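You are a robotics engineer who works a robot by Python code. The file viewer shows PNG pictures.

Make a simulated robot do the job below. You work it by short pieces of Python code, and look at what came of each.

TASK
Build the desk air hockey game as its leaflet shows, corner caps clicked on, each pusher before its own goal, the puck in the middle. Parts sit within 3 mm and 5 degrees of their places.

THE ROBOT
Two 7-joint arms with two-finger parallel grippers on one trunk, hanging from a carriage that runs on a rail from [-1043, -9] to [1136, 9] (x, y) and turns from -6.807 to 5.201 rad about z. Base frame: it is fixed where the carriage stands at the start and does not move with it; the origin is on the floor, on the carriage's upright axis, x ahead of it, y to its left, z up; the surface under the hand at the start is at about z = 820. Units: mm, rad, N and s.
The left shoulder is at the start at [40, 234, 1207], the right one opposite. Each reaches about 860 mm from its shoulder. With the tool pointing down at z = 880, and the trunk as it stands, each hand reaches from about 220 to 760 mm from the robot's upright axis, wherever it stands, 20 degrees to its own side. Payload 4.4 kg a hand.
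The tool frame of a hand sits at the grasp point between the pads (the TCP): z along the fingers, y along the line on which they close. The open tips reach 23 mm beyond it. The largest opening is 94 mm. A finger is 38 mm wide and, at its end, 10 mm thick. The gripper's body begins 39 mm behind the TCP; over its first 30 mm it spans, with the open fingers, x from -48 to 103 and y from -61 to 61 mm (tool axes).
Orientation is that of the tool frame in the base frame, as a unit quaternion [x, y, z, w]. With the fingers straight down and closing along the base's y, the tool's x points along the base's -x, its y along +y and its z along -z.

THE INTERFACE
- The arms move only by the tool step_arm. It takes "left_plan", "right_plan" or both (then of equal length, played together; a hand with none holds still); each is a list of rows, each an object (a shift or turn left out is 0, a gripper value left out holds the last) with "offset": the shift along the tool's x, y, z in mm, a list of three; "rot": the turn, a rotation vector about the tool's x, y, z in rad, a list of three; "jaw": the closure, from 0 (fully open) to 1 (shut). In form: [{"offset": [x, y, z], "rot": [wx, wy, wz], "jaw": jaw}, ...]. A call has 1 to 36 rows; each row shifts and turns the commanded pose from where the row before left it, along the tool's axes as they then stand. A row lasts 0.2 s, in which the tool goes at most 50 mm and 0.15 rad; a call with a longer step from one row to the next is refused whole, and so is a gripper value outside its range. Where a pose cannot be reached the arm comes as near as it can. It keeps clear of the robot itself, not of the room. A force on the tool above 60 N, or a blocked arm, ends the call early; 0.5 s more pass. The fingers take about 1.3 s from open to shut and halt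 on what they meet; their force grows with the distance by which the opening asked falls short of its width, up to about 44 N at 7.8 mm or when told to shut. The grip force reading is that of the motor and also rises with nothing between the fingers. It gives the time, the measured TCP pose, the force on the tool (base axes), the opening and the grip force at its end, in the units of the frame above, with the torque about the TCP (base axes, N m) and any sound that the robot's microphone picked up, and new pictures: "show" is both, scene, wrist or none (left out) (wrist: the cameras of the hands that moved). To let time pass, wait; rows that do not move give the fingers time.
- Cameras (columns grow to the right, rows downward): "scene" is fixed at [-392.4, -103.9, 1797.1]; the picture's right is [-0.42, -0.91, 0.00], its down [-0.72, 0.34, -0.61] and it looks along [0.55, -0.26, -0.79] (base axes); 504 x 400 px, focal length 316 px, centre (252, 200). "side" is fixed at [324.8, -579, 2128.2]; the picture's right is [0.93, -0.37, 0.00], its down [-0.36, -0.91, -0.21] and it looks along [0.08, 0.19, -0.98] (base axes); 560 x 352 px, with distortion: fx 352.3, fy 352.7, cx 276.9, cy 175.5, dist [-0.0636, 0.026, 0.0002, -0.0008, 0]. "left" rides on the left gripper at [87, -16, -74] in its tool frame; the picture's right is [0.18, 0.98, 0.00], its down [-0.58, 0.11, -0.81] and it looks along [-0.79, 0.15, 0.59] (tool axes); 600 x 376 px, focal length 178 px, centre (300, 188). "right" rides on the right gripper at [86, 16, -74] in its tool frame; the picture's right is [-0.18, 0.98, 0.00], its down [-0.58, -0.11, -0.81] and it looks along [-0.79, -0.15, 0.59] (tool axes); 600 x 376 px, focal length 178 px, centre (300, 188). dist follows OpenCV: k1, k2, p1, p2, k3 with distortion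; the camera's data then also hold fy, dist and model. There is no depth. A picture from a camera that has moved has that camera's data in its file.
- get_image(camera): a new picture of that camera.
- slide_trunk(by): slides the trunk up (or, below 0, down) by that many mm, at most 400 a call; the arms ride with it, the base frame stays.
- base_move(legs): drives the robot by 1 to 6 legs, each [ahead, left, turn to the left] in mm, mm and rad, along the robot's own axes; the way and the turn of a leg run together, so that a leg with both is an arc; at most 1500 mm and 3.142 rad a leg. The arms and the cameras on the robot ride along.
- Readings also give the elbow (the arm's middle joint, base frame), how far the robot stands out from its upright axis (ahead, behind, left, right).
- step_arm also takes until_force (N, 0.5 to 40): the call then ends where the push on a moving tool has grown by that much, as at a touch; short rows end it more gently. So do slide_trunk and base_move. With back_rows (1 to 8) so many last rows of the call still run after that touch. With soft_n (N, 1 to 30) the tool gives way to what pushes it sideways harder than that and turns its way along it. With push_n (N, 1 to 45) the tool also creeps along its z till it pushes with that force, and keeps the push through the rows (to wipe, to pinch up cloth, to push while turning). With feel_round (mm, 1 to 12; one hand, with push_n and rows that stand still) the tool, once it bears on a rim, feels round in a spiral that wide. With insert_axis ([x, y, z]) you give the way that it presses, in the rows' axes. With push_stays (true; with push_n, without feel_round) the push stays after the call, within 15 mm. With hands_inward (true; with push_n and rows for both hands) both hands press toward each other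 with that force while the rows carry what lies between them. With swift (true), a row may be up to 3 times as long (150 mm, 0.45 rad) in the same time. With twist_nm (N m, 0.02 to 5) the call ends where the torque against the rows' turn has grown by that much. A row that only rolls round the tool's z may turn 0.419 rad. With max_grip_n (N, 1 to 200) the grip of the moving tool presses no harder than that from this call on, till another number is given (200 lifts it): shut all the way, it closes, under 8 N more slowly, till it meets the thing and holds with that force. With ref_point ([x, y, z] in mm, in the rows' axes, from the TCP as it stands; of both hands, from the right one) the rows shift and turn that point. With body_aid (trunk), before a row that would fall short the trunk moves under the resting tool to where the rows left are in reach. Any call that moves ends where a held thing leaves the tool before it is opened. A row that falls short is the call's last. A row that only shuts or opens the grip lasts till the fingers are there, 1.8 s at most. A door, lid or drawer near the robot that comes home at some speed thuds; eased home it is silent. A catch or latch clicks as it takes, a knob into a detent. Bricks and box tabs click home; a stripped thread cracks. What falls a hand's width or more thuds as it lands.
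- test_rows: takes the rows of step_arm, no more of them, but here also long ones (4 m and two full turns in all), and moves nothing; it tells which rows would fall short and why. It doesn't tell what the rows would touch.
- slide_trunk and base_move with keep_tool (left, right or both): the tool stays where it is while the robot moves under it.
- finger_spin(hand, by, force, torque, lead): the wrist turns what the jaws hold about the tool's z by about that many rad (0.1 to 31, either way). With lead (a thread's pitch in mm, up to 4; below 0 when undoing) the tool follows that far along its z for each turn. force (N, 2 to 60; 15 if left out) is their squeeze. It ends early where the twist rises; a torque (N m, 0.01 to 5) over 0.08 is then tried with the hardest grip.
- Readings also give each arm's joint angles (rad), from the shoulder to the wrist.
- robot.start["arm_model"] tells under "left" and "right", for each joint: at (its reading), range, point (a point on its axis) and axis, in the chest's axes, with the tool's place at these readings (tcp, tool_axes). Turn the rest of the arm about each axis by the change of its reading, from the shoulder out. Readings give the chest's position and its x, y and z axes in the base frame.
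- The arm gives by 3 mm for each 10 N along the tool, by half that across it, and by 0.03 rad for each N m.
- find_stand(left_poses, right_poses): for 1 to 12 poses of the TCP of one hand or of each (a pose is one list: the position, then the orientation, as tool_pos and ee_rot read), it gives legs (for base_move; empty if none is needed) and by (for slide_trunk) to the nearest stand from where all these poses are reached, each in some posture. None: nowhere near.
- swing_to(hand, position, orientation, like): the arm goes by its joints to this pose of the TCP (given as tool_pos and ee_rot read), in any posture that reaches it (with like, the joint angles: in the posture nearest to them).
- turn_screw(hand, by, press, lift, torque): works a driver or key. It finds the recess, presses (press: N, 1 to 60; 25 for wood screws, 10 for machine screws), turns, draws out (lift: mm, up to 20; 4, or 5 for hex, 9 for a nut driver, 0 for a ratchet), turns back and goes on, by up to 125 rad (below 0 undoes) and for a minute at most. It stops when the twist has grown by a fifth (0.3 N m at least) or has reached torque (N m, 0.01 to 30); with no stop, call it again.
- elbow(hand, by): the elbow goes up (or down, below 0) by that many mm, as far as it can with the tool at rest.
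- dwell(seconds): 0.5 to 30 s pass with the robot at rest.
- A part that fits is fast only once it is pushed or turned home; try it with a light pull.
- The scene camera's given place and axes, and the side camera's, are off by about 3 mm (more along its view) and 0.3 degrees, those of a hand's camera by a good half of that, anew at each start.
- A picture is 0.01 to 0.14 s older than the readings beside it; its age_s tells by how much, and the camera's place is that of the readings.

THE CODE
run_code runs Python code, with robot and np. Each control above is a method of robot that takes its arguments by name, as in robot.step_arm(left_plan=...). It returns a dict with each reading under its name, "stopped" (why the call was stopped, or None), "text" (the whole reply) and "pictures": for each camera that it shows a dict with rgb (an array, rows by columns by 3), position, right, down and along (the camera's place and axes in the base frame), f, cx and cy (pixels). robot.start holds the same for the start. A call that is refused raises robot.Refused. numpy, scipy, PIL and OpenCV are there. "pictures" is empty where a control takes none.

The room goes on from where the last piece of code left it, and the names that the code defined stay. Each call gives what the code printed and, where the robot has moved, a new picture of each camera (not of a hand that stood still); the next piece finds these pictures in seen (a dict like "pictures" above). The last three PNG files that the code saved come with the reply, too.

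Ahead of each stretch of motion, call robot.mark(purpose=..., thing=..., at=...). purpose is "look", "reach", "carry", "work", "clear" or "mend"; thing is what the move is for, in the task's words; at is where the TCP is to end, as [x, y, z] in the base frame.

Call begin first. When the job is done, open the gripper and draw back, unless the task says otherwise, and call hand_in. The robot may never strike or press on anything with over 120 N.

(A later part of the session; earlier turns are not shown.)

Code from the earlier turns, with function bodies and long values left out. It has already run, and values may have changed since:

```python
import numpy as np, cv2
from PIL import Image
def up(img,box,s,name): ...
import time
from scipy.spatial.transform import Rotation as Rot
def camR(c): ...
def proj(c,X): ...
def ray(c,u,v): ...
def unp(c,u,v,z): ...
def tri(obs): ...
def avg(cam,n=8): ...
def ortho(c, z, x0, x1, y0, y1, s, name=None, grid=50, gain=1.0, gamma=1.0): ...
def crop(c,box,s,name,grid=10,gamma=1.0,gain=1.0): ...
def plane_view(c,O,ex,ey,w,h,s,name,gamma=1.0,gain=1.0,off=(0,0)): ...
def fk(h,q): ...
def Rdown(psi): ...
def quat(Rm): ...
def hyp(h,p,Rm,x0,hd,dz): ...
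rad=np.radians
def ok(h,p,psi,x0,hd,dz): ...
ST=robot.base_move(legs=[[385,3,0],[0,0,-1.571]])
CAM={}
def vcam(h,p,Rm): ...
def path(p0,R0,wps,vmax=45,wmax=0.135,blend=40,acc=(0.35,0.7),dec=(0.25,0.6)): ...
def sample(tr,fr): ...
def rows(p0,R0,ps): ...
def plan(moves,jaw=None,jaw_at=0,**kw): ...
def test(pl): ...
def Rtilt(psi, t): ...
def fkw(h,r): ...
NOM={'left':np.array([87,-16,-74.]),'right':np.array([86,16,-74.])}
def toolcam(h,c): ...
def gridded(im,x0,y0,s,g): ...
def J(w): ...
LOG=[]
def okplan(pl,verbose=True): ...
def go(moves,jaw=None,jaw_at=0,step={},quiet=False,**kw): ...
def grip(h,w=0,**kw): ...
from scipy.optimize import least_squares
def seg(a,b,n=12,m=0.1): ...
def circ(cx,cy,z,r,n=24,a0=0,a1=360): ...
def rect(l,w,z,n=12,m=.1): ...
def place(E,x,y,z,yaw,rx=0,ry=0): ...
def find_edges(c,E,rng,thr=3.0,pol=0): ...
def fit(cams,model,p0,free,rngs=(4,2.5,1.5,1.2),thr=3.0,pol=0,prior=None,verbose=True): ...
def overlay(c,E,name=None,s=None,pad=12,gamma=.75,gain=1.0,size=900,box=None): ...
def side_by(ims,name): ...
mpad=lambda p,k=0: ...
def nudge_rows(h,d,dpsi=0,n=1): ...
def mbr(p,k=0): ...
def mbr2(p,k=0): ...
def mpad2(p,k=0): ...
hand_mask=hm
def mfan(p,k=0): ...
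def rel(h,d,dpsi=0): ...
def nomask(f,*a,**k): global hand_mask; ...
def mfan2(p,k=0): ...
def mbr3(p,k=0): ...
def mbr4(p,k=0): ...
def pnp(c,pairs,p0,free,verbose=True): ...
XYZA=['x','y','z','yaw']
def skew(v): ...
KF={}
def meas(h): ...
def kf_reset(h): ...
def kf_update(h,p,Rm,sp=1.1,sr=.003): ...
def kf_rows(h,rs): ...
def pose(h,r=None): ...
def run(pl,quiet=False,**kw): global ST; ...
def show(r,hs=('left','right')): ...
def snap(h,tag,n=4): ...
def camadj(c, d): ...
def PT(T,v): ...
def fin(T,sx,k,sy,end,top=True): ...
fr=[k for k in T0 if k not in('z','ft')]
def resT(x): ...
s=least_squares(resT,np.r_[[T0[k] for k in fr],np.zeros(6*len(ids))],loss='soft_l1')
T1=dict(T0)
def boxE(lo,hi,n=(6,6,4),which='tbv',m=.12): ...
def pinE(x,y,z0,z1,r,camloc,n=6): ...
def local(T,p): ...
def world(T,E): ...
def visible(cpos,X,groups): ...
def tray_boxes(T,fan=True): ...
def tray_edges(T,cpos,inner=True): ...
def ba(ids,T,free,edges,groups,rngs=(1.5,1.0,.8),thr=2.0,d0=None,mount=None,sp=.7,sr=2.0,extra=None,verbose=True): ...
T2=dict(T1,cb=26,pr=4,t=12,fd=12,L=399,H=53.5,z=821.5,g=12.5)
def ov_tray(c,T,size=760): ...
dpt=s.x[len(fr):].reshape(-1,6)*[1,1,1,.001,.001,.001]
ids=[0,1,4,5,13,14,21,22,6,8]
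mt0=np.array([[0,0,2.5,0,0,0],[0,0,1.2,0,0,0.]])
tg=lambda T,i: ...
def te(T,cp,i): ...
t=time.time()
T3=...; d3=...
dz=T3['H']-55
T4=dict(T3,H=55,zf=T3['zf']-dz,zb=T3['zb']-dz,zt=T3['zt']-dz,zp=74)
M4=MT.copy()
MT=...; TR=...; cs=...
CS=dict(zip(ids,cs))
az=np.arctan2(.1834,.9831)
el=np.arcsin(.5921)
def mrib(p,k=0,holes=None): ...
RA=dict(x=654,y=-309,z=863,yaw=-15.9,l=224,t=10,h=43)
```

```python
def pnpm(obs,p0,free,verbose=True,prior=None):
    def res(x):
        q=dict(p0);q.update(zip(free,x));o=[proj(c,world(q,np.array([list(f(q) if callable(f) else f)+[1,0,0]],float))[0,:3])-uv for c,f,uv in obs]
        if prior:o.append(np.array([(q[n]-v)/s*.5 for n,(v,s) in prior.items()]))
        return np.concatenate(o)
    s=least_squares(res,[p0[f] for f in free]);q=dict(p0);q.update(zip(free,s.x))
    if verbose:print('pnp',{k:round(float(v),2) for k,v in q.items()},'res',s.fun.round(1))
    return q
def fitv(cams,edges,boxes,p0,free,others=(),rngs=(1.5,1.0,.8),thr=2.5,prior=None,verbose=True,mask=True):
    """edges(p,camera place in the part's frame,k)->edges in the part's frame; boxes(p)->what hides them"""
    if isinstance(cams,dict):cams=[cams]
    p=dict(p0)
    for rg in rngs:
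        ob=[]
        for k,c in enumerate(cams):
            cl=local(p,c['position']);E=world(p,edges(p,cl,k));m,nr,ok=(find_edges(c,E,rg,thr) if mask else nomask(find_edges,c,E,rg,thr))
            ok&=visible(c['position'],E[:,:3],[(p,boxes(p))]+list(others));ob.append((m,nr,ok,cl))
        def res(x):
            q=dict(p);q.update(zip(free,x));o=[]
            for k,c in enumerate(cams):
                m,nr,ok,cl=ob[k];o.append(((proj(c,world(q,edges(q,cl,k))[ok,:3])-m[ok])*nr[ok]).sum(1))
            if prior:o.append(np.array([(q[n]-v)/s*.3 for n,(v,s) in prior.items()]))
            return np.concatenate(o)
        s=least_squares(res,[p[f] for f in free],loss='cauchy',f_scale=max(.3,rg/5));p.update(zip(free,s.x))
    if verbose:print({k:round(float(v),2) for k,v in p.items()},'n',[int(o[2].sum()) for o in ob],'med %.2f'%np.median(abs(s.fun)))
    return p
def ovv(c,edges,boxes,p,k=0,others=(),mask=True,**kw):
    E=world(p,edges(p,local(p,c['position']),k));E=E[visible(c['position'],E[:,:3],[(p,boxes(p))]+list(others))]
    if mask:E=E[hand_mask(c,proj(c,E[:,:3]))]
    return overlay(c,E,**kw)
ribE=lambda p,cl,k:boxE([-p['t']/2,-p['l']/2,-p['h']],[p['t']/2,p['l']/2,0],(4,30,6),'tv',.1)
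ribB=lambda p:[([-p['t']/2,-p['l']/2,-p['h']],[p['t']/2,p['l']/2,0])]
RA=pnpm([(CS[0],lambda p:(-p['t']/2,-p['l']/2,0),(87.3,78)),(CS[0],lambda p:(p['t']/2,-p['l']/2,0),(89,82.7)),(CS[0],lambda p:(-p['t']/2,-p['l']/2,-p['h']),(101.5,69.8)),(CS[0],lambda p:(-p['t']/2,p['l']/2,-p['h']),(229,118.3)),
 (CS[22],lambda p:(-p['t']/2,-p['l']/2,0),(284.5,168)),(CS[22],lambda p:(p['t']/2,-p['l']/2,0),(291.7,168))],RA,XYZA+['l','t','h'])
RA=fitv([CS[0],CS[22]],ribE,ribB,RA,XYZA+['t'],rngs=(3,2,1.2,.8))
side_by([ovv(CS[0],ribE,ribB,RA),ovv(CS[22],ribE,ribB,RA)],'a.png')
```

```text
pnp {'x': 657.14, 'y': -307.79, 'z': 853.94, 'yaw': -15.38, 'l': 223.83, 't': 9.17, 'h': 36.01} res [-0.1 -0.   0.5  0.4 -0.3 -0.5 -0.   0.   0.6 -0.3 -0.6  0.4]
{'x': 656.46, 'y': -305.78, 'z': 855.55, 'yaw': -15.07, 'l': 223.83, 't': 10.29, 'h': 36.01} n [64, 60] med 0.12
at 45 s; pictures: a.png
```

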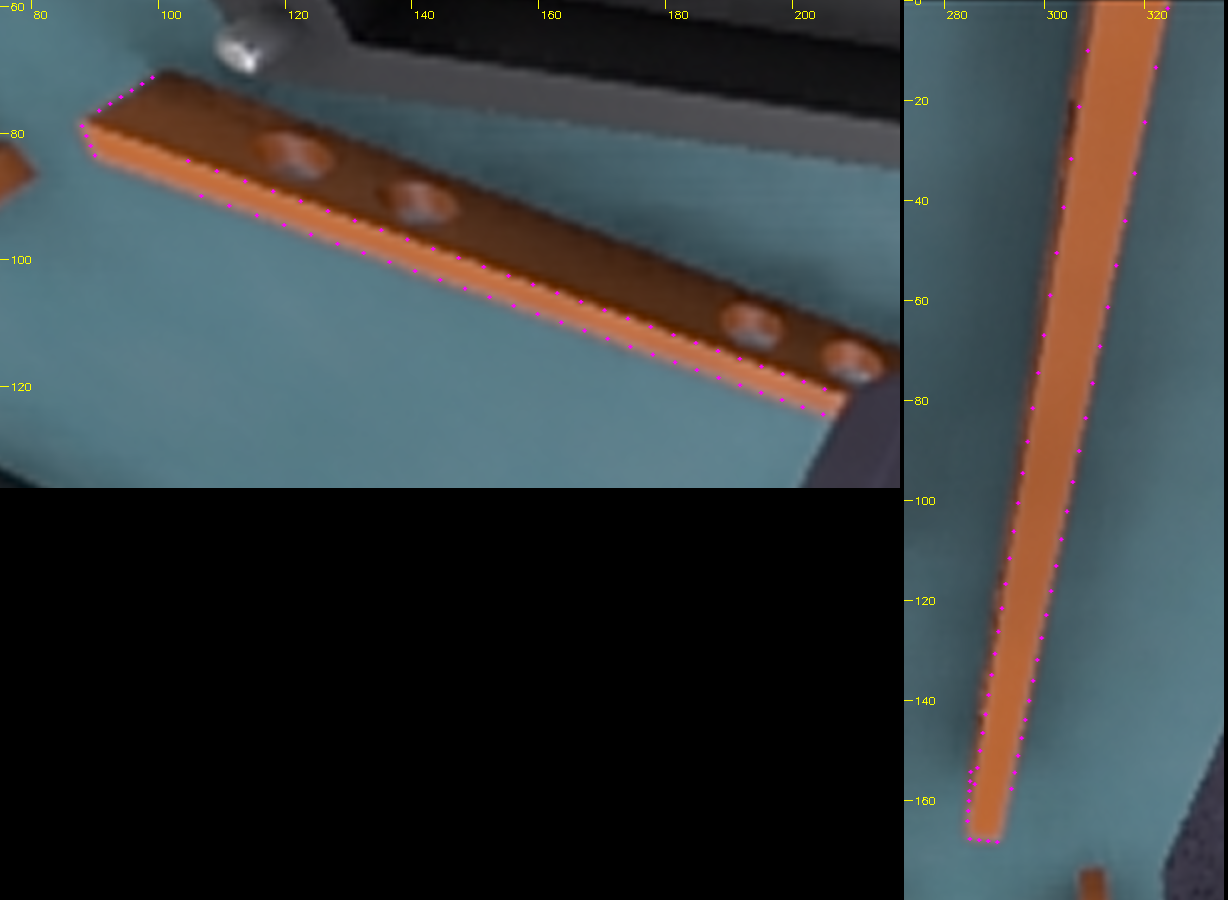

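```python
def fixcam(c):
    m=MT[0 if c['hand']=='left' else 1];Rm=c['tR'];return camadj(c,np.r_[Rm@m[:3],Rm@m[3:]*.001])
def toolof(c):
    # tool pose that belongs to a mount-corrected camera
    h=c['hand'];m=MT[0 if h=='left' else 1];Rc=CAM[h][1]@Rot.from_rotvec(m[3:]*.001).as_matrix().T
    U,_,Vt=np.linalg.svd(camR(c).T@Rc);Rm=U@Vt;return c['position']-Rm@(NOM[h]+m[:3]),Rm
def psi_of(Rm): return np.degrees(np.arctan2(-Rm[1,0],-Rm[0,0]))
NOM['right']=np.array([86.5,16.1,-74.]);NOM['left']=np.array([86.5,-16.1,-74.])
def snap(h,tag,n=4,upd=True):
    c=avg(h,n);p,Rm=meas(h);c.update(hand=h,tag=tag,tp=p,tR=Rm,w=ST[h+'_grip_width']);LOG.append(c)
    f=fixcam(c);tp,tR=toolof(f);c['tR']=tR;f['tR']=tR
    if upd:kf_update(h,tp,tR,.9,.003)
    print('snap',len(LOG)-1,tag,'tcp',tp.round(1),'psi %.2f'%psi_of(tR),'z',tR[:2,2].round(4),'| filter',KF[h][0].round(1));return f
def reg(c,E_of,groups,rngs=(3,2,1.2,.8),sp=.8,sr=1.5,thr=2.0,verbose=True):
    d=np.zeros(6);SC=np.array([1,1,1,.001,.001,.001])
    for rg in rngs:
        cc=camadj(c,d*SC);E=E_of(cc['position']);m,nr,ok=find_edges(cc,E,rg,thr);ok&=visible(cc['position'],E[:,:3],groups)
        for it in range(4):
            f=lambda dd:((proj(camadj(c,dd*SC),E[ok,:3])-m[ok])*nr[ok]).sum(1)/max(.35,rg/4)
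            r=f(d);Jm=np.array([(f(d+.01*np.eye(6)[j])-r)/.01 for j in range(6)]).T;wt=.4/(1+r**2);Pw=1/np.array([sp]*3+[sr]*3)**2
            Hh=Jm.T@(Jm*wt[:,None])+np.diag(Pw);d=d-np.linalg.solve(Hh,Jm.T@(wt*r)+Pw*d)
    cc=camadj(c,d*SC);tp,tR=toolof(cc)
    if verbose:print('  reg',d.round(1),'sd',np.sqrt(np.diag(np.linalg.inv(Hh))).round(1),'n',int(ok.sum()),'med %.2f'%(np.median(abs(r))*.35),'tcp',tp.round(1),'psi %.2f'%psi_of(tR),'z',tR[:2,2].round(4))
    return cc
def reg_tray(c,others=(),**kw): return reg(c,lambda cp:tray_edges(TR,cp),[(TR,tray_boxes(TR))]+list(others),**kw)
_run=run
def run(pl,quiet=False,**kw):
    r=_run(pl,quiet,**kw)
    if 'the commanded pose is now the measured one' in r['text']:
        for k in pl:kf_reset(k[:-5])
    return r
def camtcp(h):
    c=robot.get_image(camera=h)['pictures'][h];c=dict(c,hand=h,tR=meas(h)[1]);return toolof(fixcam(c))
kf_reset('right');kf_update('right',*camtcp('right'),.9,.003);kf_update('left',*camtcp('left'),.9,.003)
RA['z']=855.5
robot.mark(purpose='reach',thing='first rib',at=[656.5,-305.8,861])
r=go({'left':[([656.5,-305.8,900],Rdown(rad(-105.07))),([656.5,-305.8,861],None)]},jaw={'left':J(30)},blend=15)
c=reg_tray(snap('left','at rib A'));cA=c
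side_by([ovv(c,ribE,ribB,RA,pad=40),ov_tray(c,TR)],'a.png')
```

```text
t 46.2 stopped: None
  left [658.0, -306.6, 858.3] psi -105.27 z [ 0.002  0.001 -1.   ] F [-0.3, 0.3, -0.5] T [0.0, -0.02, 0.01] w 29.8 g 0.0
     q [0.791, 0.949, -1.703, 1.99, 0.775, -1.121, 0.974] elbow [917.9, -194.8, 1182.9]
  off aim left [ 1.5 -0.8 -2.7] [ 0.07 -0.09 -0.21]
snap 23 at rib A tcp [ 655.3 -306.1  859.5] psi -105.24 z [ 0.0028 -0.0009] | filter [ 656.5 -306.1  860.1]
  reg [ 0.2 -0.2  0.4  0.1  0.   0.2] sd [0.3 0.4 0.2 1.2 0.9 1.2] n 118 med 0.17 tcp [ 655.5 -306.4  859.9] psi -105.23 z [ 0.0028 -0.0008]
at 46 s; pictures: scene, left, side, a.png
```

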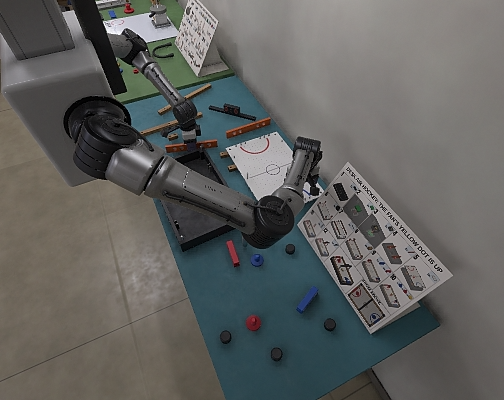

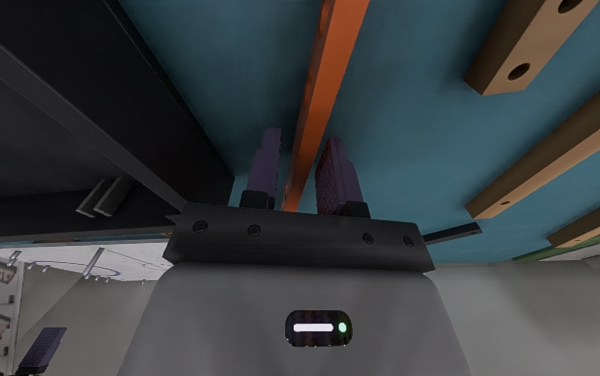

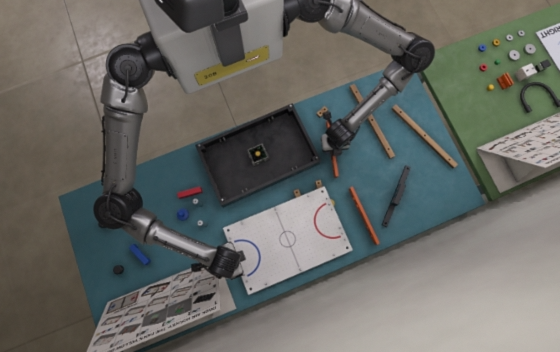

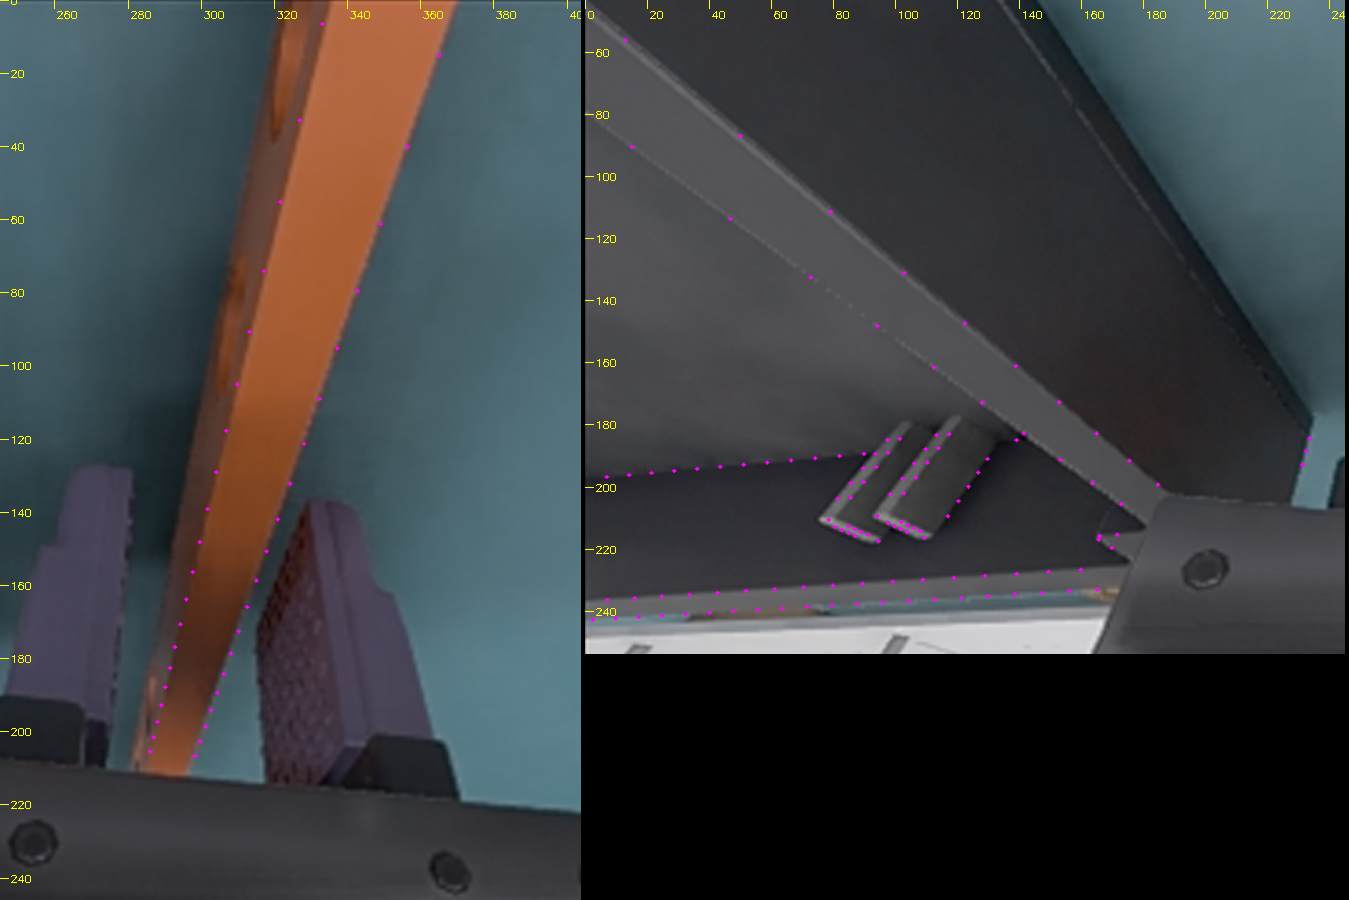

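```python
RA=fitv([CS[0],CS[22],cA],ribE,ribB,RA,XYZA+['t'],rngs=(1.2,.8))
def face(c,p,name=None,side=-1):
    M=Rot.from_euler('z',p['yaw'],degrees=True).as_matrix();O=np.array([p['x'],p['y'],p['z']])+M@[side*p['t']/2,0,0]
    return gridded(plane_view(c,O,M[:,1],np.array([0,0,-1.]),240,50,6,None,gamma=.6,off=(-120,-5)),-120,-5,6,10)
r=run({'left_plan':nudge_rows('left',[0.6,-0.2,0])+[{'jaw':1.0}]},max_grip_n=40)
c=reg_tray(snap('left','rib A held'));cA2=c
Image.fromarray(np.vstack([face(CS[0],RA),face(cA,RA),face(CS[1],RA)])).save('a.png')
RA2=nomask(fitv,[c],ribE,ribB,RA,['x','yaw'],rngs=(2,1.2,.8))
```

```text
{'x': 656.47, 'y': -305.88, 'z': 855.45, 'yaw': -15.13, 'l': 223.83, 't': 9.99, 'h': 36.01} n [63, 60, 42] med 0.16
t 47.0 stopped: None
  left [657.1, -306.5, 858.9] psi -105.27 z [ 0.002  0.001 -1.   ] F [-0.5, -1.3, -0.3] T [0.04, 0.0, -0.03] w 9.5 g 44.1
     q [0.792, 0.951, -1.703, 1.991, 0.777, -1.122, 0.974] elbow [914.9, -194.9, 1183.2]
  off aim left [-0.  -0.2 -1.2] [ 0.08 -0.07 -0.14]
snap 24 rib A held tcp [ 656.7 -306.6  860.3] psi -105.28 z [ 0.0022 -0.0005] | filter [ 657.1 -306.4  860. ]
  reg [-1.   0.   0.7  0.1  0.2 -0. ] sd [0.2 0.3 0.2 1.2 0.9 1.2] n 123 med 0.15 tcp [ 655.7 -306.6  861. ] psi -105.28 z [ 0.002  -0.0004]
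{'x': 656.2, 'y': -305.88, 'z': 855.45, 'yaw': -15.37, 'l': 223.83, 't': 9.99, 'h': 36.01} n [33] med 0.14
at 47 s; pictures: scene, left, side, a.png
```

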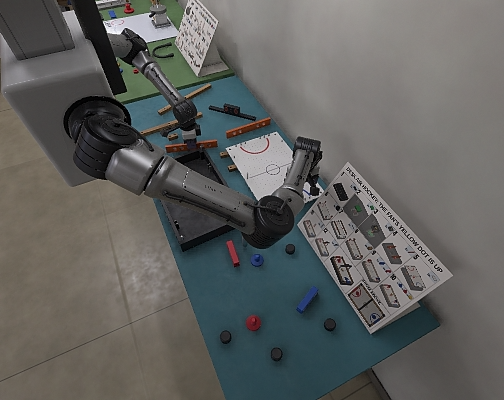

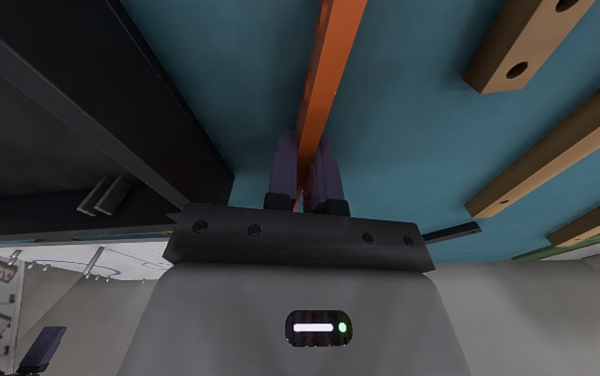

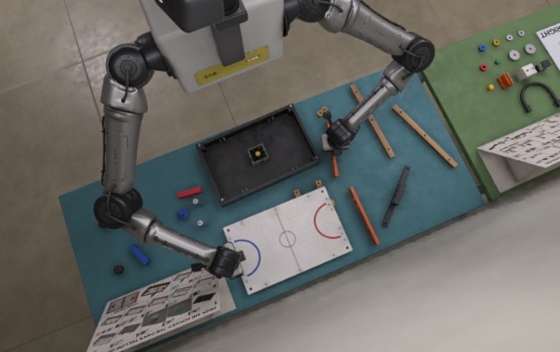

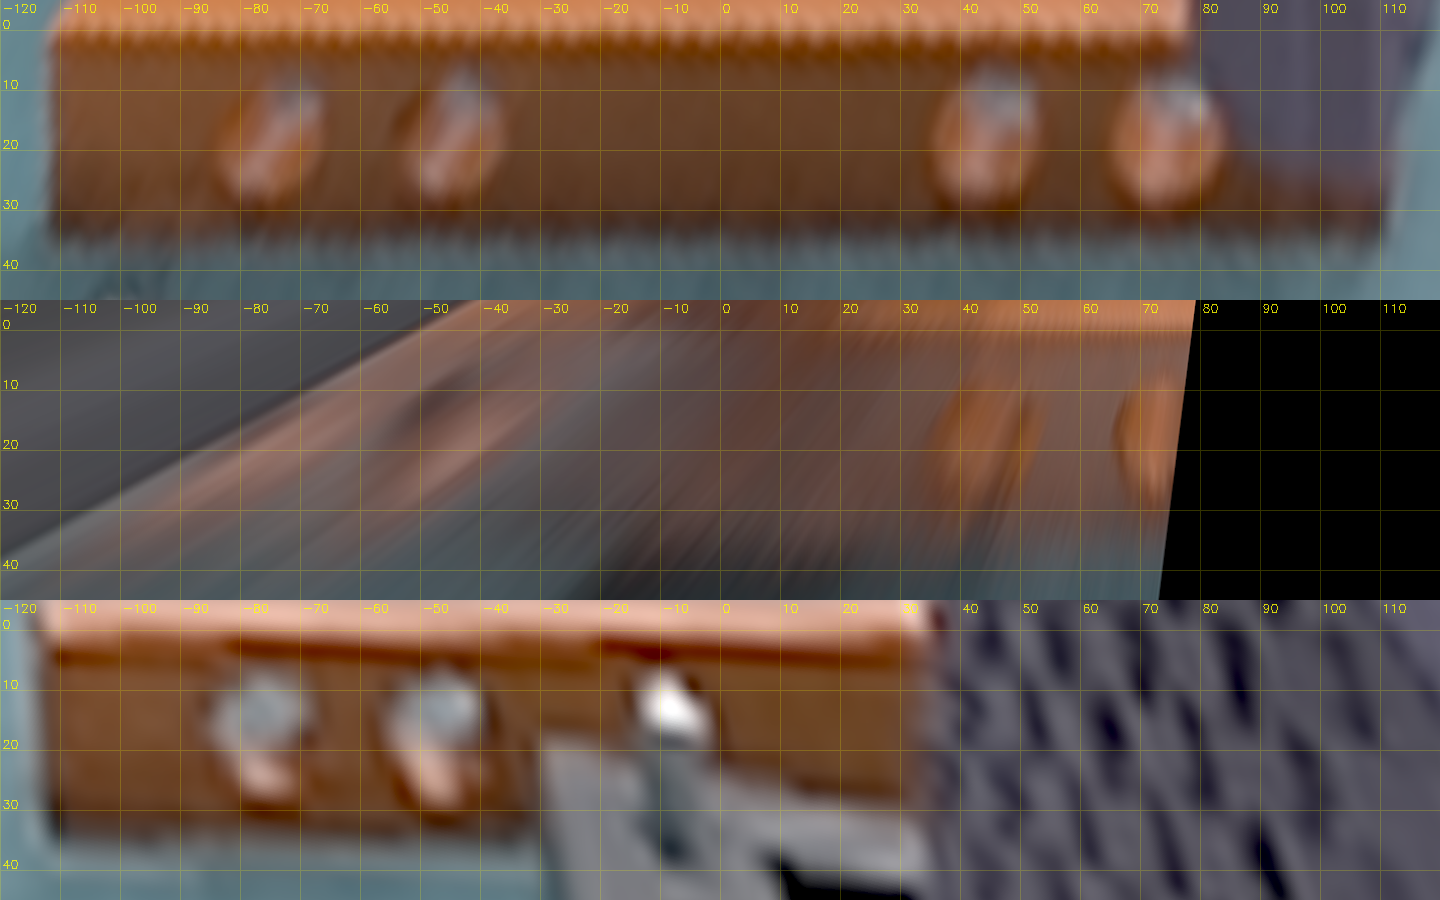

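```python
def pose2T(p):
    M=np.eye(4);M[:3,:3]=Rot.from_euler('xyz',[p.get('rx',0),p.get('ry',0),p['yaw']],degrees=True).as_matrix();M[:3,3]=[p['x'],p['y'],p['z']];return M
def T2pose(M,p):
    e=Rot.from_matrix(M[:3,:3]).as_euler('xyz',degrees=True);return dict(p,x=M[0,3],y=M[1,3],z=M[2,3],rx=e[0],ry=e[1],yaw=e[2])
def toolT(c):
    p,Rm=toolof(c);M=np.eye(4);M[:3,:3]=Rm;M[:3,3]=p;return M
def inhand(c,p): return np.linalg.inv(toolT(c))@pose2T(p)
def tool_for(G,target):
    M=pose2T(target)@np.linalg.inv(G);return M[:3,3].copy(),M[:3,:3].copy()
def at(F,x,y,z,yaw=0): 
    p=PT(F,(x,y,z));return dict(x=p[0],y=p[1],z=p[2],yaw=F['yaw']+yaw)
RA3=dict(RA2,x=656.07,y=-306.36);GA=inhand(cA2,RA3);print(GA.round(3))
tp,tR=tool_for(GA,at(TR,99.7,0,55+36+6));print(tp,psi_of(tR))
p,_=pose('left')
robot.mark(purpose='carry',thing='first rib',at=[round(tp[0],1),round(tp[1],1),873])
r=go({'left':[([p[0],p[1],955],None),([tp[0],tp[1],955],tR),(tp,None)]},blend=22)
def chk_rib(G,sx,tag):
    c0=snap('left',tag);P_=T2pose(toolT(c0)@G,RA);c=reg_tray(c0,[(P_,ribB(P_))]);P_=T2pose(toolT(c)@G,RA)
    P2=nomask(fitv,[c],ribE,ribB,P_,['x','yaw'],rngs=(1.5,.8))
    for s in(1,-1):print('end',s,'in tray',local(TR,world(P2,np.array([[0,s*112,-36,1,0,0.]]))[0,:3]).round(2))
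    E=np.vstack([tray_edges(TR,c['position']),world(P2,ribE(P2,0,0))]);E=E[visible(c['position'],E[:,:3],[(TR,tray_boxes(TR)),(P2,ribB(P2))])];E=E[hand_mask(c,proj(c,E[:,:3]))]
    overlay(c,E,'a.png',size=1600,gamma=.6);return c,P2
c,P2=chk_rib(GA,1,'rib A over slot')
```

```text
[[-2.000e-03  1.000e+00  0.000e+00  3.230e-01]
 [ 1.000e+00  2.000e-03  2.000e-03  2.530e-01]
 [ 2.000e-03  0.000e+00 -1.000e+00  5.597e+00]
 [ 0.000e+00  0.000e+00  0.000e+00  1.000e+00]]
[ 486.4283394  -222.92262243  922.59598743] -87.21690769102212
t 49.2 stopped: None
  left [483.6, -224.2, 921.3] psi -87.41 z [ 0.001 -0.001 -1.   ] F [-0.2, 0.6, -0.2] T [-0.02, 0.03, 0.02] w 9.4 g 44.0
     q [0.707, 0.576, -1.681, 2.241, 0.641, -1.59, 1.719] elbow [810.6, -238.7, 1100.3]
  off aim left [-2.8 -1.3 -1.3] [-0.09  0.03 -0.19]
snap 25 rib A over slot tcp [ 481.5 -224.   922.3] psi -87.39 z [ 0.0033 -0.0033] | filter [ 485.  -223.3  922.3]
  reg [ 0.5 -1.   0.9  0.5 -0.8  2.2] sd [0.2 0.2 0.1 0.9 0.7 0.6] n 262 med 0.16 tcp [ 482.2 -224.9  923.1] psi -87.27 z [ 0.0042 -0.0028]
{'x': 482.5, 'y': -224.62, 'z': 917.49, 'yaw': 2.69, 'l': 223.83, 't': 9.99, 'h': 36.01, 'rx': -0.18, 'ry': -0.12} n [36] med 0.09
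end 1 in tray [ 95.51 110.05  61.14]
end -1 in tray [  95.51 -113.95   61.84]
at 49 s; pictures: scene, left, side, a.png
```

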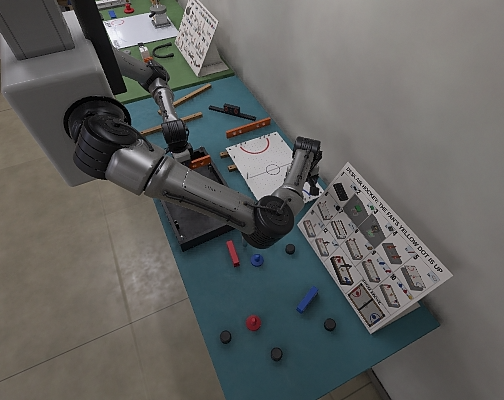

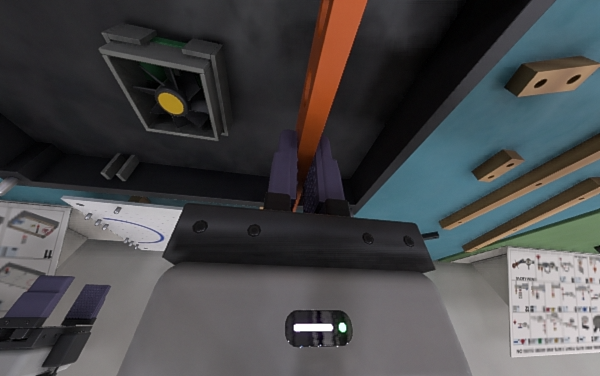

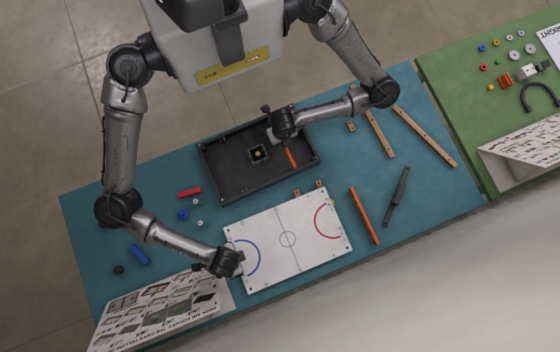

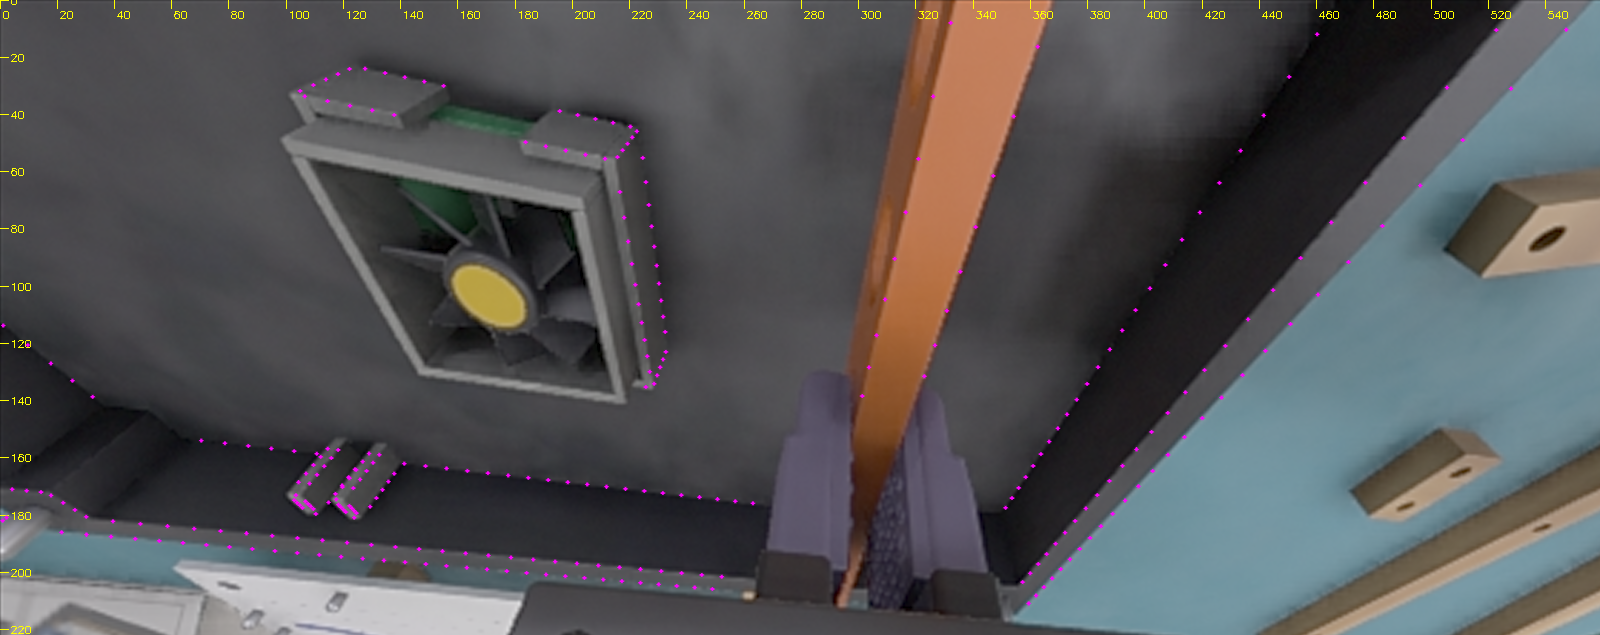

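```python
def corr(h,Pnow,Ptgt,level=True):
    """commanded pose after the move that takes the part from Pnow to Ptgt"""
    A=pose2T(Pnow);B=pose2T(Ptgt if level else dict(Ptgt,rx=Pnow.get('rx',0),ry=Pnow.get('ry',0)));D=B@np.linalg.inv(A)
    p,Rm=pose(h);return D[:3,:3]@p+D[:3,3],D[:3,:3]@Rm
def lin(p0,R0,p1,R1,n):
    rv=Rot.from_matrix(R0.T@R1).as_rotvec();return [(p0+(p1-p0)*(i+1)/n,R0@Rot.from_rotvec(rv*(i+1)/n).as_matrix()) for i in range(n)]
def align_down(h,Pnow,Ptgt,first,down,step=3.0,level=True,pause=0,**kw):
    """line the part up over Ptgt while sinking by first, then sink by down"""
    p0,R0=pose(h);p1,R1=corr(h,Pnow,dict(Ptgt,z=Pnow['z']-first),level)
    n=max(1,int(np.ceil(np.linalg.norm(p1-p0)/6)));ps=lin(p0,R0,p1,R1,n)+[(p1,R1)]*pause
    if down:ps+=lin(p1,R1,p1-[0,0,down],R1,int(np.ceil(down/step)))
    print('shift',(p1-p0).round(2),'turn',np.degrees(Rot.from_matrix(R1@R0.T).as_rotvec()).round(2))
    return run({h+'_plan':rows(p0,R0,ps)},**kw)
r=align_down('left',P2,at(TR,99.7,0,0),2,13.5,until_force=2)
c,P2=chk_rib(GA,1,'rib A at fins')
```

```text
shift [ 4.18  2.02 -2.  ] turn [0.17 0.12 0.  ]
t 50.9 stopped: None
  left [489.4, -222.1, 907.8] psi -87.41 z [ 0.001 -0.001 -1.   ] F [-0.1, 0.1, -1.3] T [0.01, 0.01, 0.02] w 9.4 g 43.9
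     q [0.7, 0.592, -1.707, 2.218, 0.616, -1.55, 1.712] elbow [809.4, -236.2, 1102.9]
  off aim left [ 0.2 -0.8  1. ] [-0.23 -0.08 -0.19]
snap 26 rib A at fins tcp [ 487.7 -222.1  909.4] psi -87.42 z [ 0.0013 -0.0054] | filter [ 489.  -221.5  907.3]
  reg [-0.1 -0.6  0.8  1.7 -2.1  1.6] sd [0.2 0.2 0.1 0.9 0.7 0.7] n 233 med 0.15 tcp [ 487.9 -222.5  910.1] psi -87.32 z [ 0.0034 -0.0037]
{'x': 488.2, 'y': -222.17, 'z': 904.51, 'yaw': 2.64, 'l': 223.83, 't': 9.99, 'h': 36.01, 'rx': -0.23, 'ry': -0.07} n [39] med 0.07
end 1 in tray [101.39 112.2   48.07]
end -1 in tray [ 101.19 -111.8    48.95]
at 51 s; pictures: scene, left, side, a.png
```

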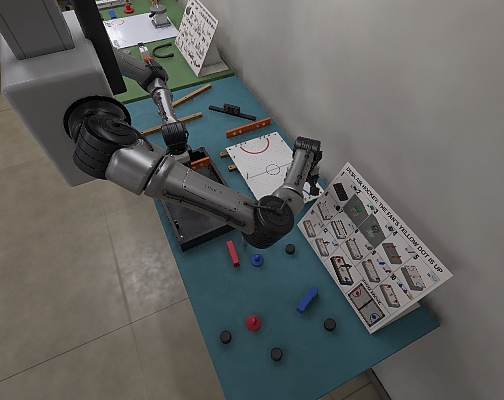

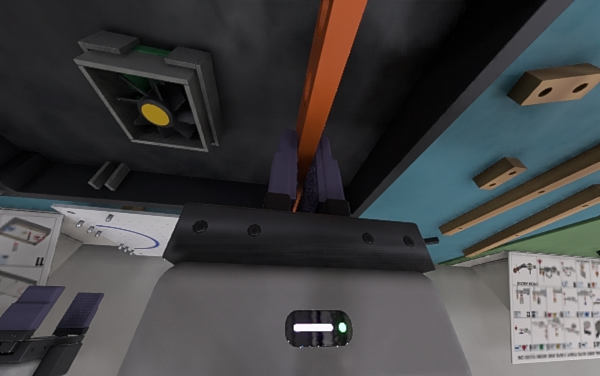

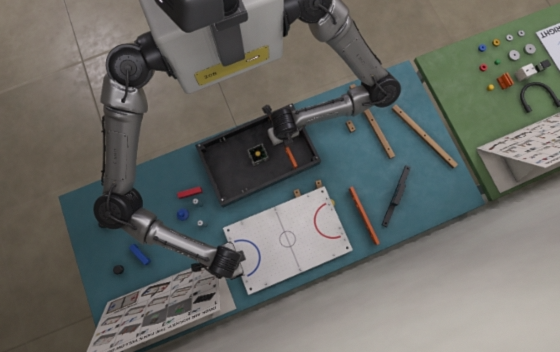

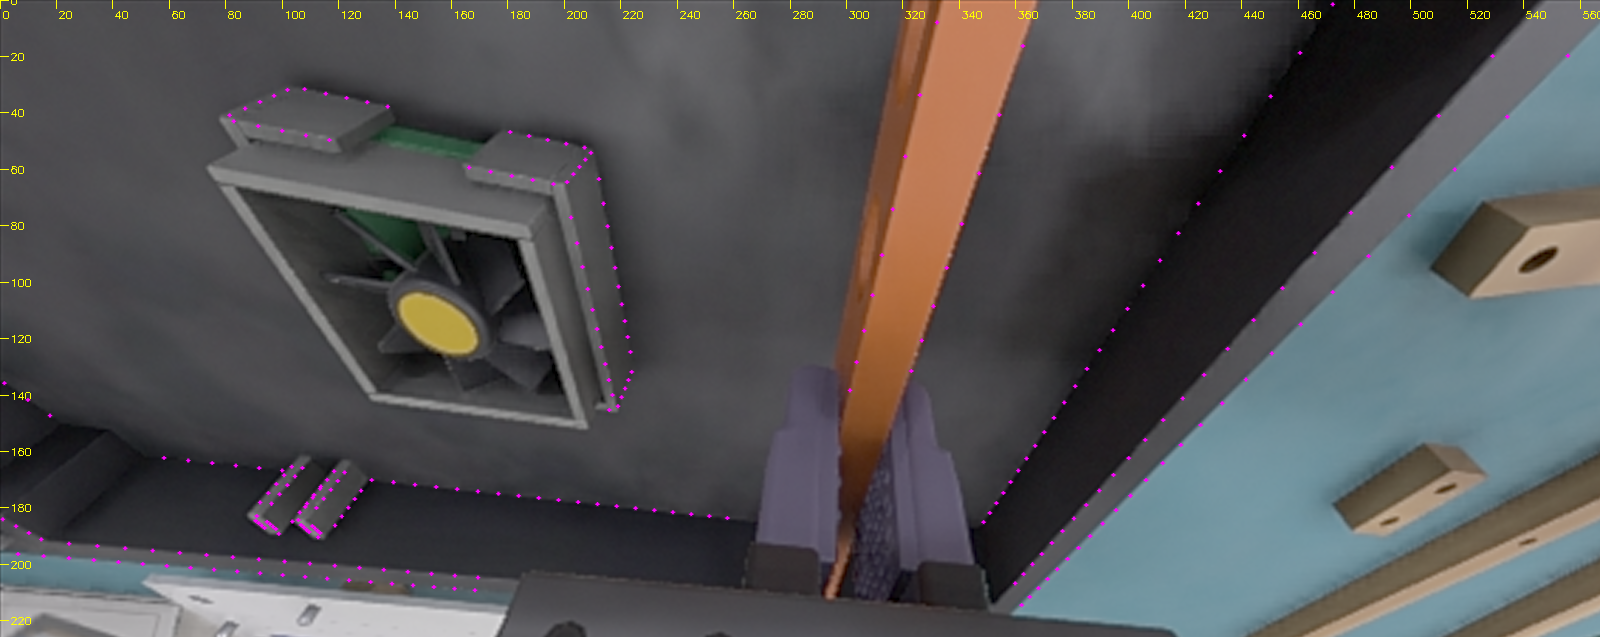

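```python
r=align_down('left',P2,at(TR,99.9,0,0),1.5,39,step=4,level=False,until_force=2.5)
c,P2=chk_rib(GA,1,'rib A in')
```

```text
shift [-1.33 -0.4  -1.5 ] turn [ 0.   -0.    0.05]
t 52.1 stopped: stopped in row 4 (left hand): the force on the tool changed by as much as was asked; the commanded pose now lies on the row's line, as far along as the tool got
  left [488.1, -222.2, 903.5] psi -87.49 z [ 0.001 -0.001 -1.   ] F [-0.7, -0.8, -0.1] T [0.1, -0.01, 0.01] w 9.4 g 43.9
     q [0.691, 0.588, -1.705, 2.204, 0.613, -1.541, 1.707] elbow [813.3, -234.0, 1100.5]
snap 27 rib A in tcp [ 487.4 -221.8  905.1] psi -87.26 z [ 0.0011 -0.0004] | filter [ 487.6 -221.9  904.5]
  reg [-0.5 -0.7  0.4  0.9 -1.9  1. ] sd [0.2 0.1 0.1 0.9 0.7 0.6] n 225 med 0.15 tcp [ 487.1 -222.3  905.5] psi -87.21 z [0.003  0.0005]
{'x': 487.38, 'y': -222.0, 'z': 899.87, 'yaw': 2.76, 'l': 223.83, 't': 9.99, 'h': 36.01, 'rx': 0.01, 'ry': -0.06} n [37] med 0.11
end 1 in tray [100.32 112.57  43.89]
end -1 in tray [ 100.61 -111.43   43.84]
at 52 s; pictures: scene, left, side, a.png
```

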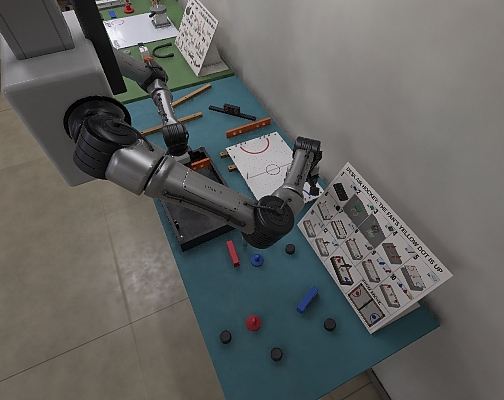

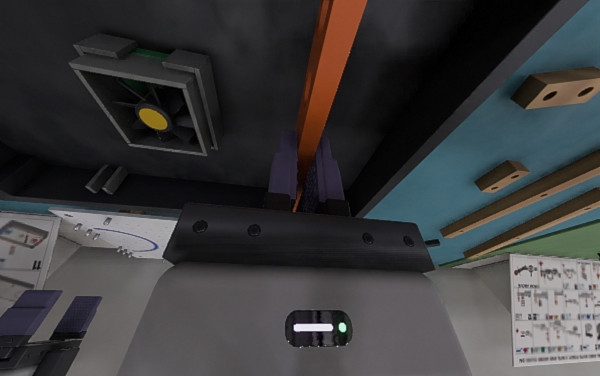

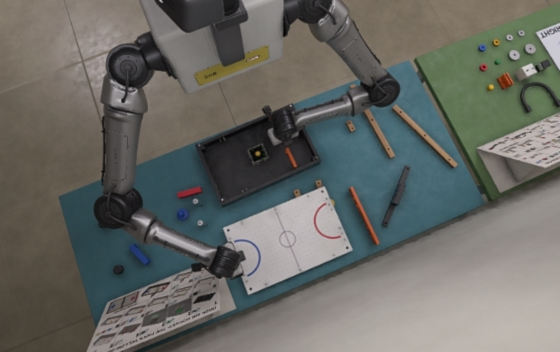

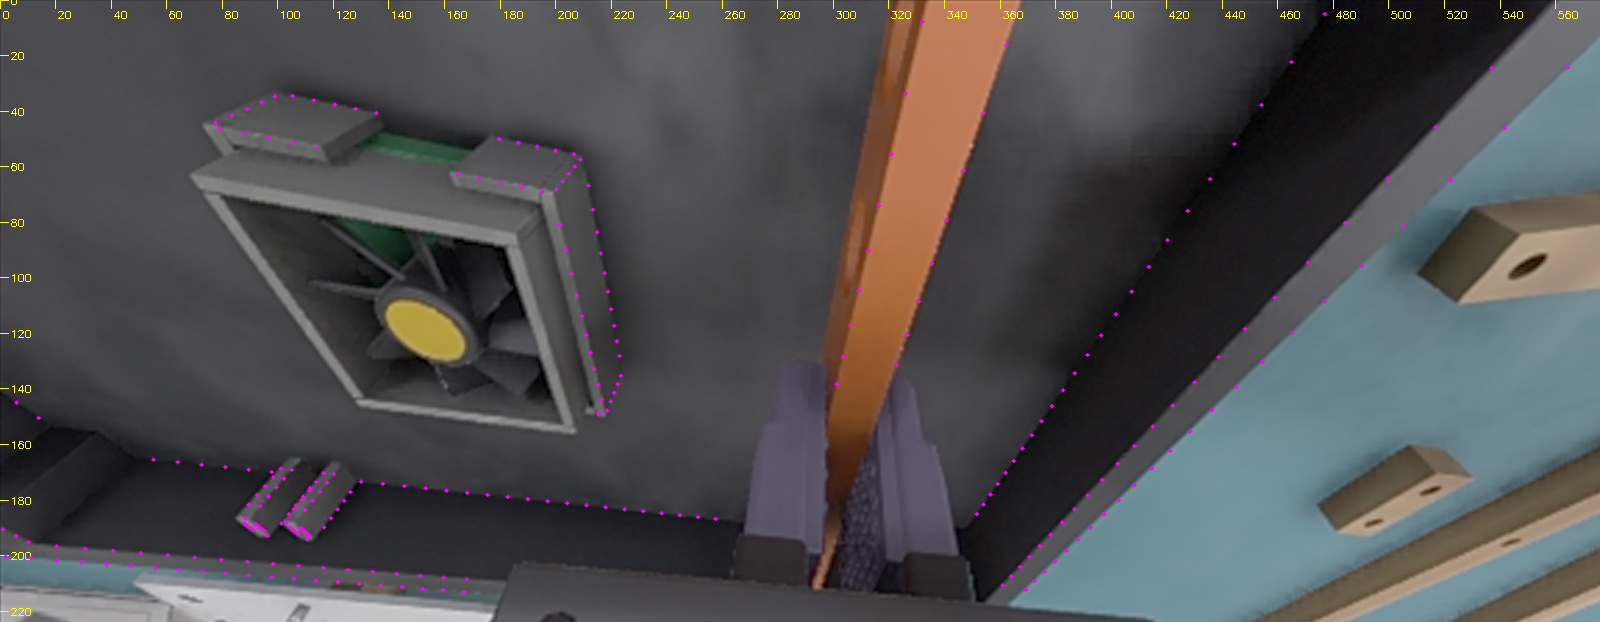

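```python
r=run({'left_plan':nudge_rows('left',[-1.0,-0.3,0],0,3)+[{}]*12},push_n=3)
c,P2=chk_rib(GA,1,'rib A in')
```

```text
t 55.2 stopped: None
  left [487.4, -222.3, 902.2] psi -87.49 z [ 0.001 -0.001 -1.   ] F [0.4, -0.2, 2.7] T [0.2, -0.02, -0.04] w 9.4 g 43.9
     q [0.691, 0.588, -1.703, 2.203, 0.614, -1.541, 1.703] elbow [813.3, -234.0, 1100.5]
  >> left_mean force [0.01, -0.04, 2.35]
  >> right_mean force [0.14, 0.15, 0.14]
snap 28 rib A in tcp [ 487.1 -222.5  905.3] psi -87.34 z [ 0.0014 -0.0012] | filter [ 487.2 -222.4  904.2]
  reg [-0.4 -1.   0.1  1.8 -1.9  1.5] sd [0.2 0.1 0.1 0.9 0.7 0.7] n 225 med 0.15 tcp [ 487.  -223.3  905.3] psi -87.25 z [0.0033 0.0005]
{'x': 487.29, 'y': -222.93, 'z': 899.7, 'yaw': 2.71, 'l': 223.83, 't': 9.99, 'h': 36.01, 'rx': 0.02, 'ry': -0.08} n [39] med 0.10
end 1 in tray [100.3  111.64  43.73]
end -1 in tray [ 100.38 -112.36   43.67]
at 55 s; pictures: scene, side, a.png
```

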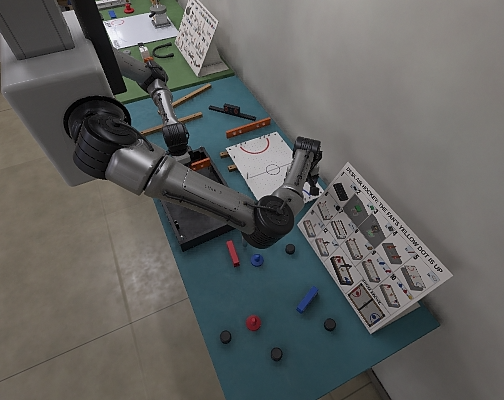

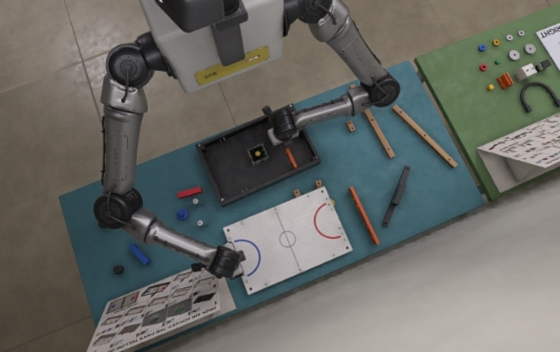

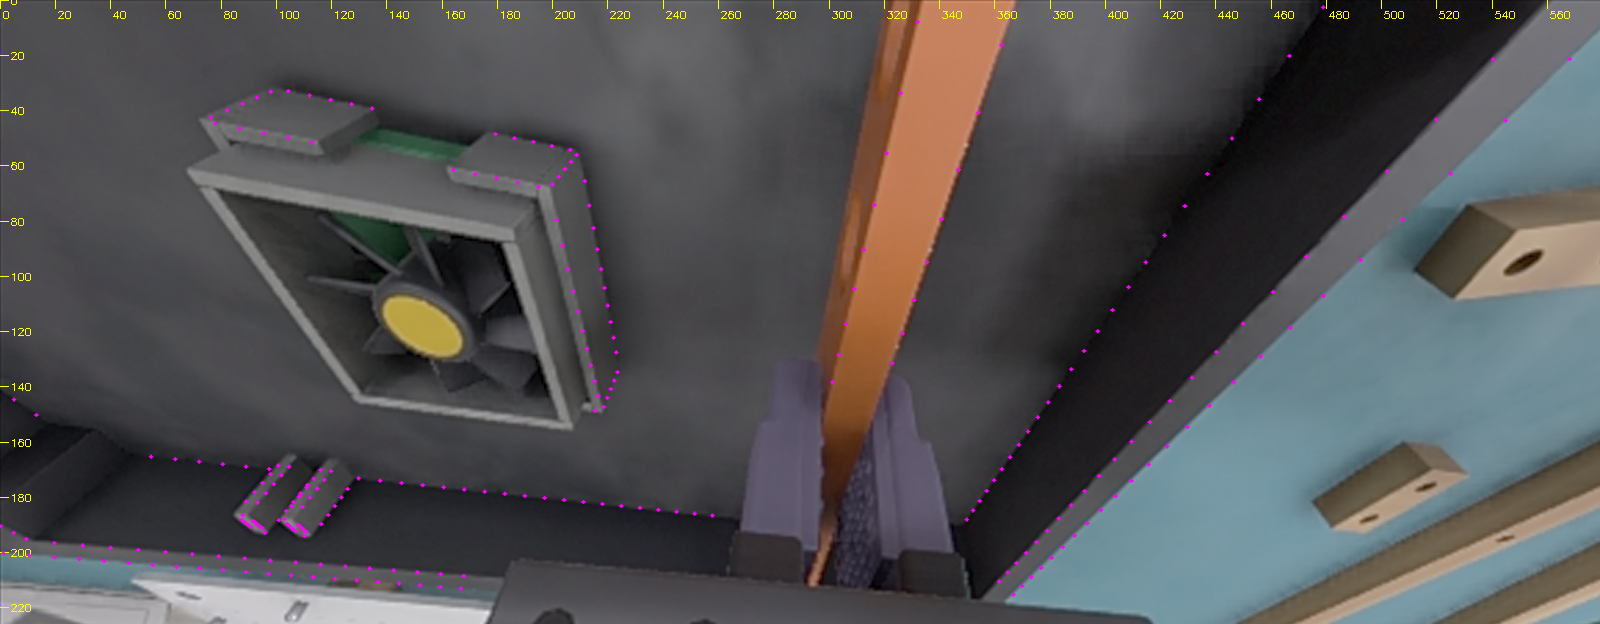

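```python
r=run({'left_plan':[{},{}]},push_n=4,feel_round=2.5)
c,P2=chk_rib(GA,1,'rib A in')
```

```text
t 63.5 stopped: stopped in row 2 (left hand): it sank and bears again, or is held from two sides; the commanded pose is now the measured one
  left [486.4, -223.2, 870.5] psi -87.41 z [-0.011 -0.    -1.   ] F [-0.4, 0.1, 0.5] T [-0.01, 0.02, -0.03] w 9.4 g 43.8
     q [0.648, 0.583, -1.709, 2.115, 0.571, -1.461, 1.665] elbow [810.0, -221.1, 1090.8]
  > the left tool went since the first touch: [-1.3, -0.6, -31.9]
  >> left_mean force [0.04, 0.05, 0.65]
  >> right_mean force [0.0, 0.08, -0.05]
snap 29 rib A in tcp [ 486.6 -223.5  872.4] psi -87.38 z [-0.0118 -0.002 ] | filter [ 486.5 -223.4  871.7]
  reg [-0.5 -0.7  0.7  0.4 -0.2 -0.1] sd [0.2 0.1 0.1 0.9 0.7 0.7] n 186 med 0.15 tcp [ 486.1 -224.1  873.1] psi -87.39 z [-0.0115 -0.0015]
{'x': 486.32, 'y': -223.81, 'z': 867.49, 'yaw': 2.57, 'l': 223.83, 't': 9.99, 'h': 36.01, 'rx': -0.06, 'ry': 0.78} n [38] med 0.10
end 1 in tray [ 99.04 110.75  11.37]
end -1 in tray [  98.56 -113.24   11.62]
at 63 s; pictures: scene, left, side, a.png
```

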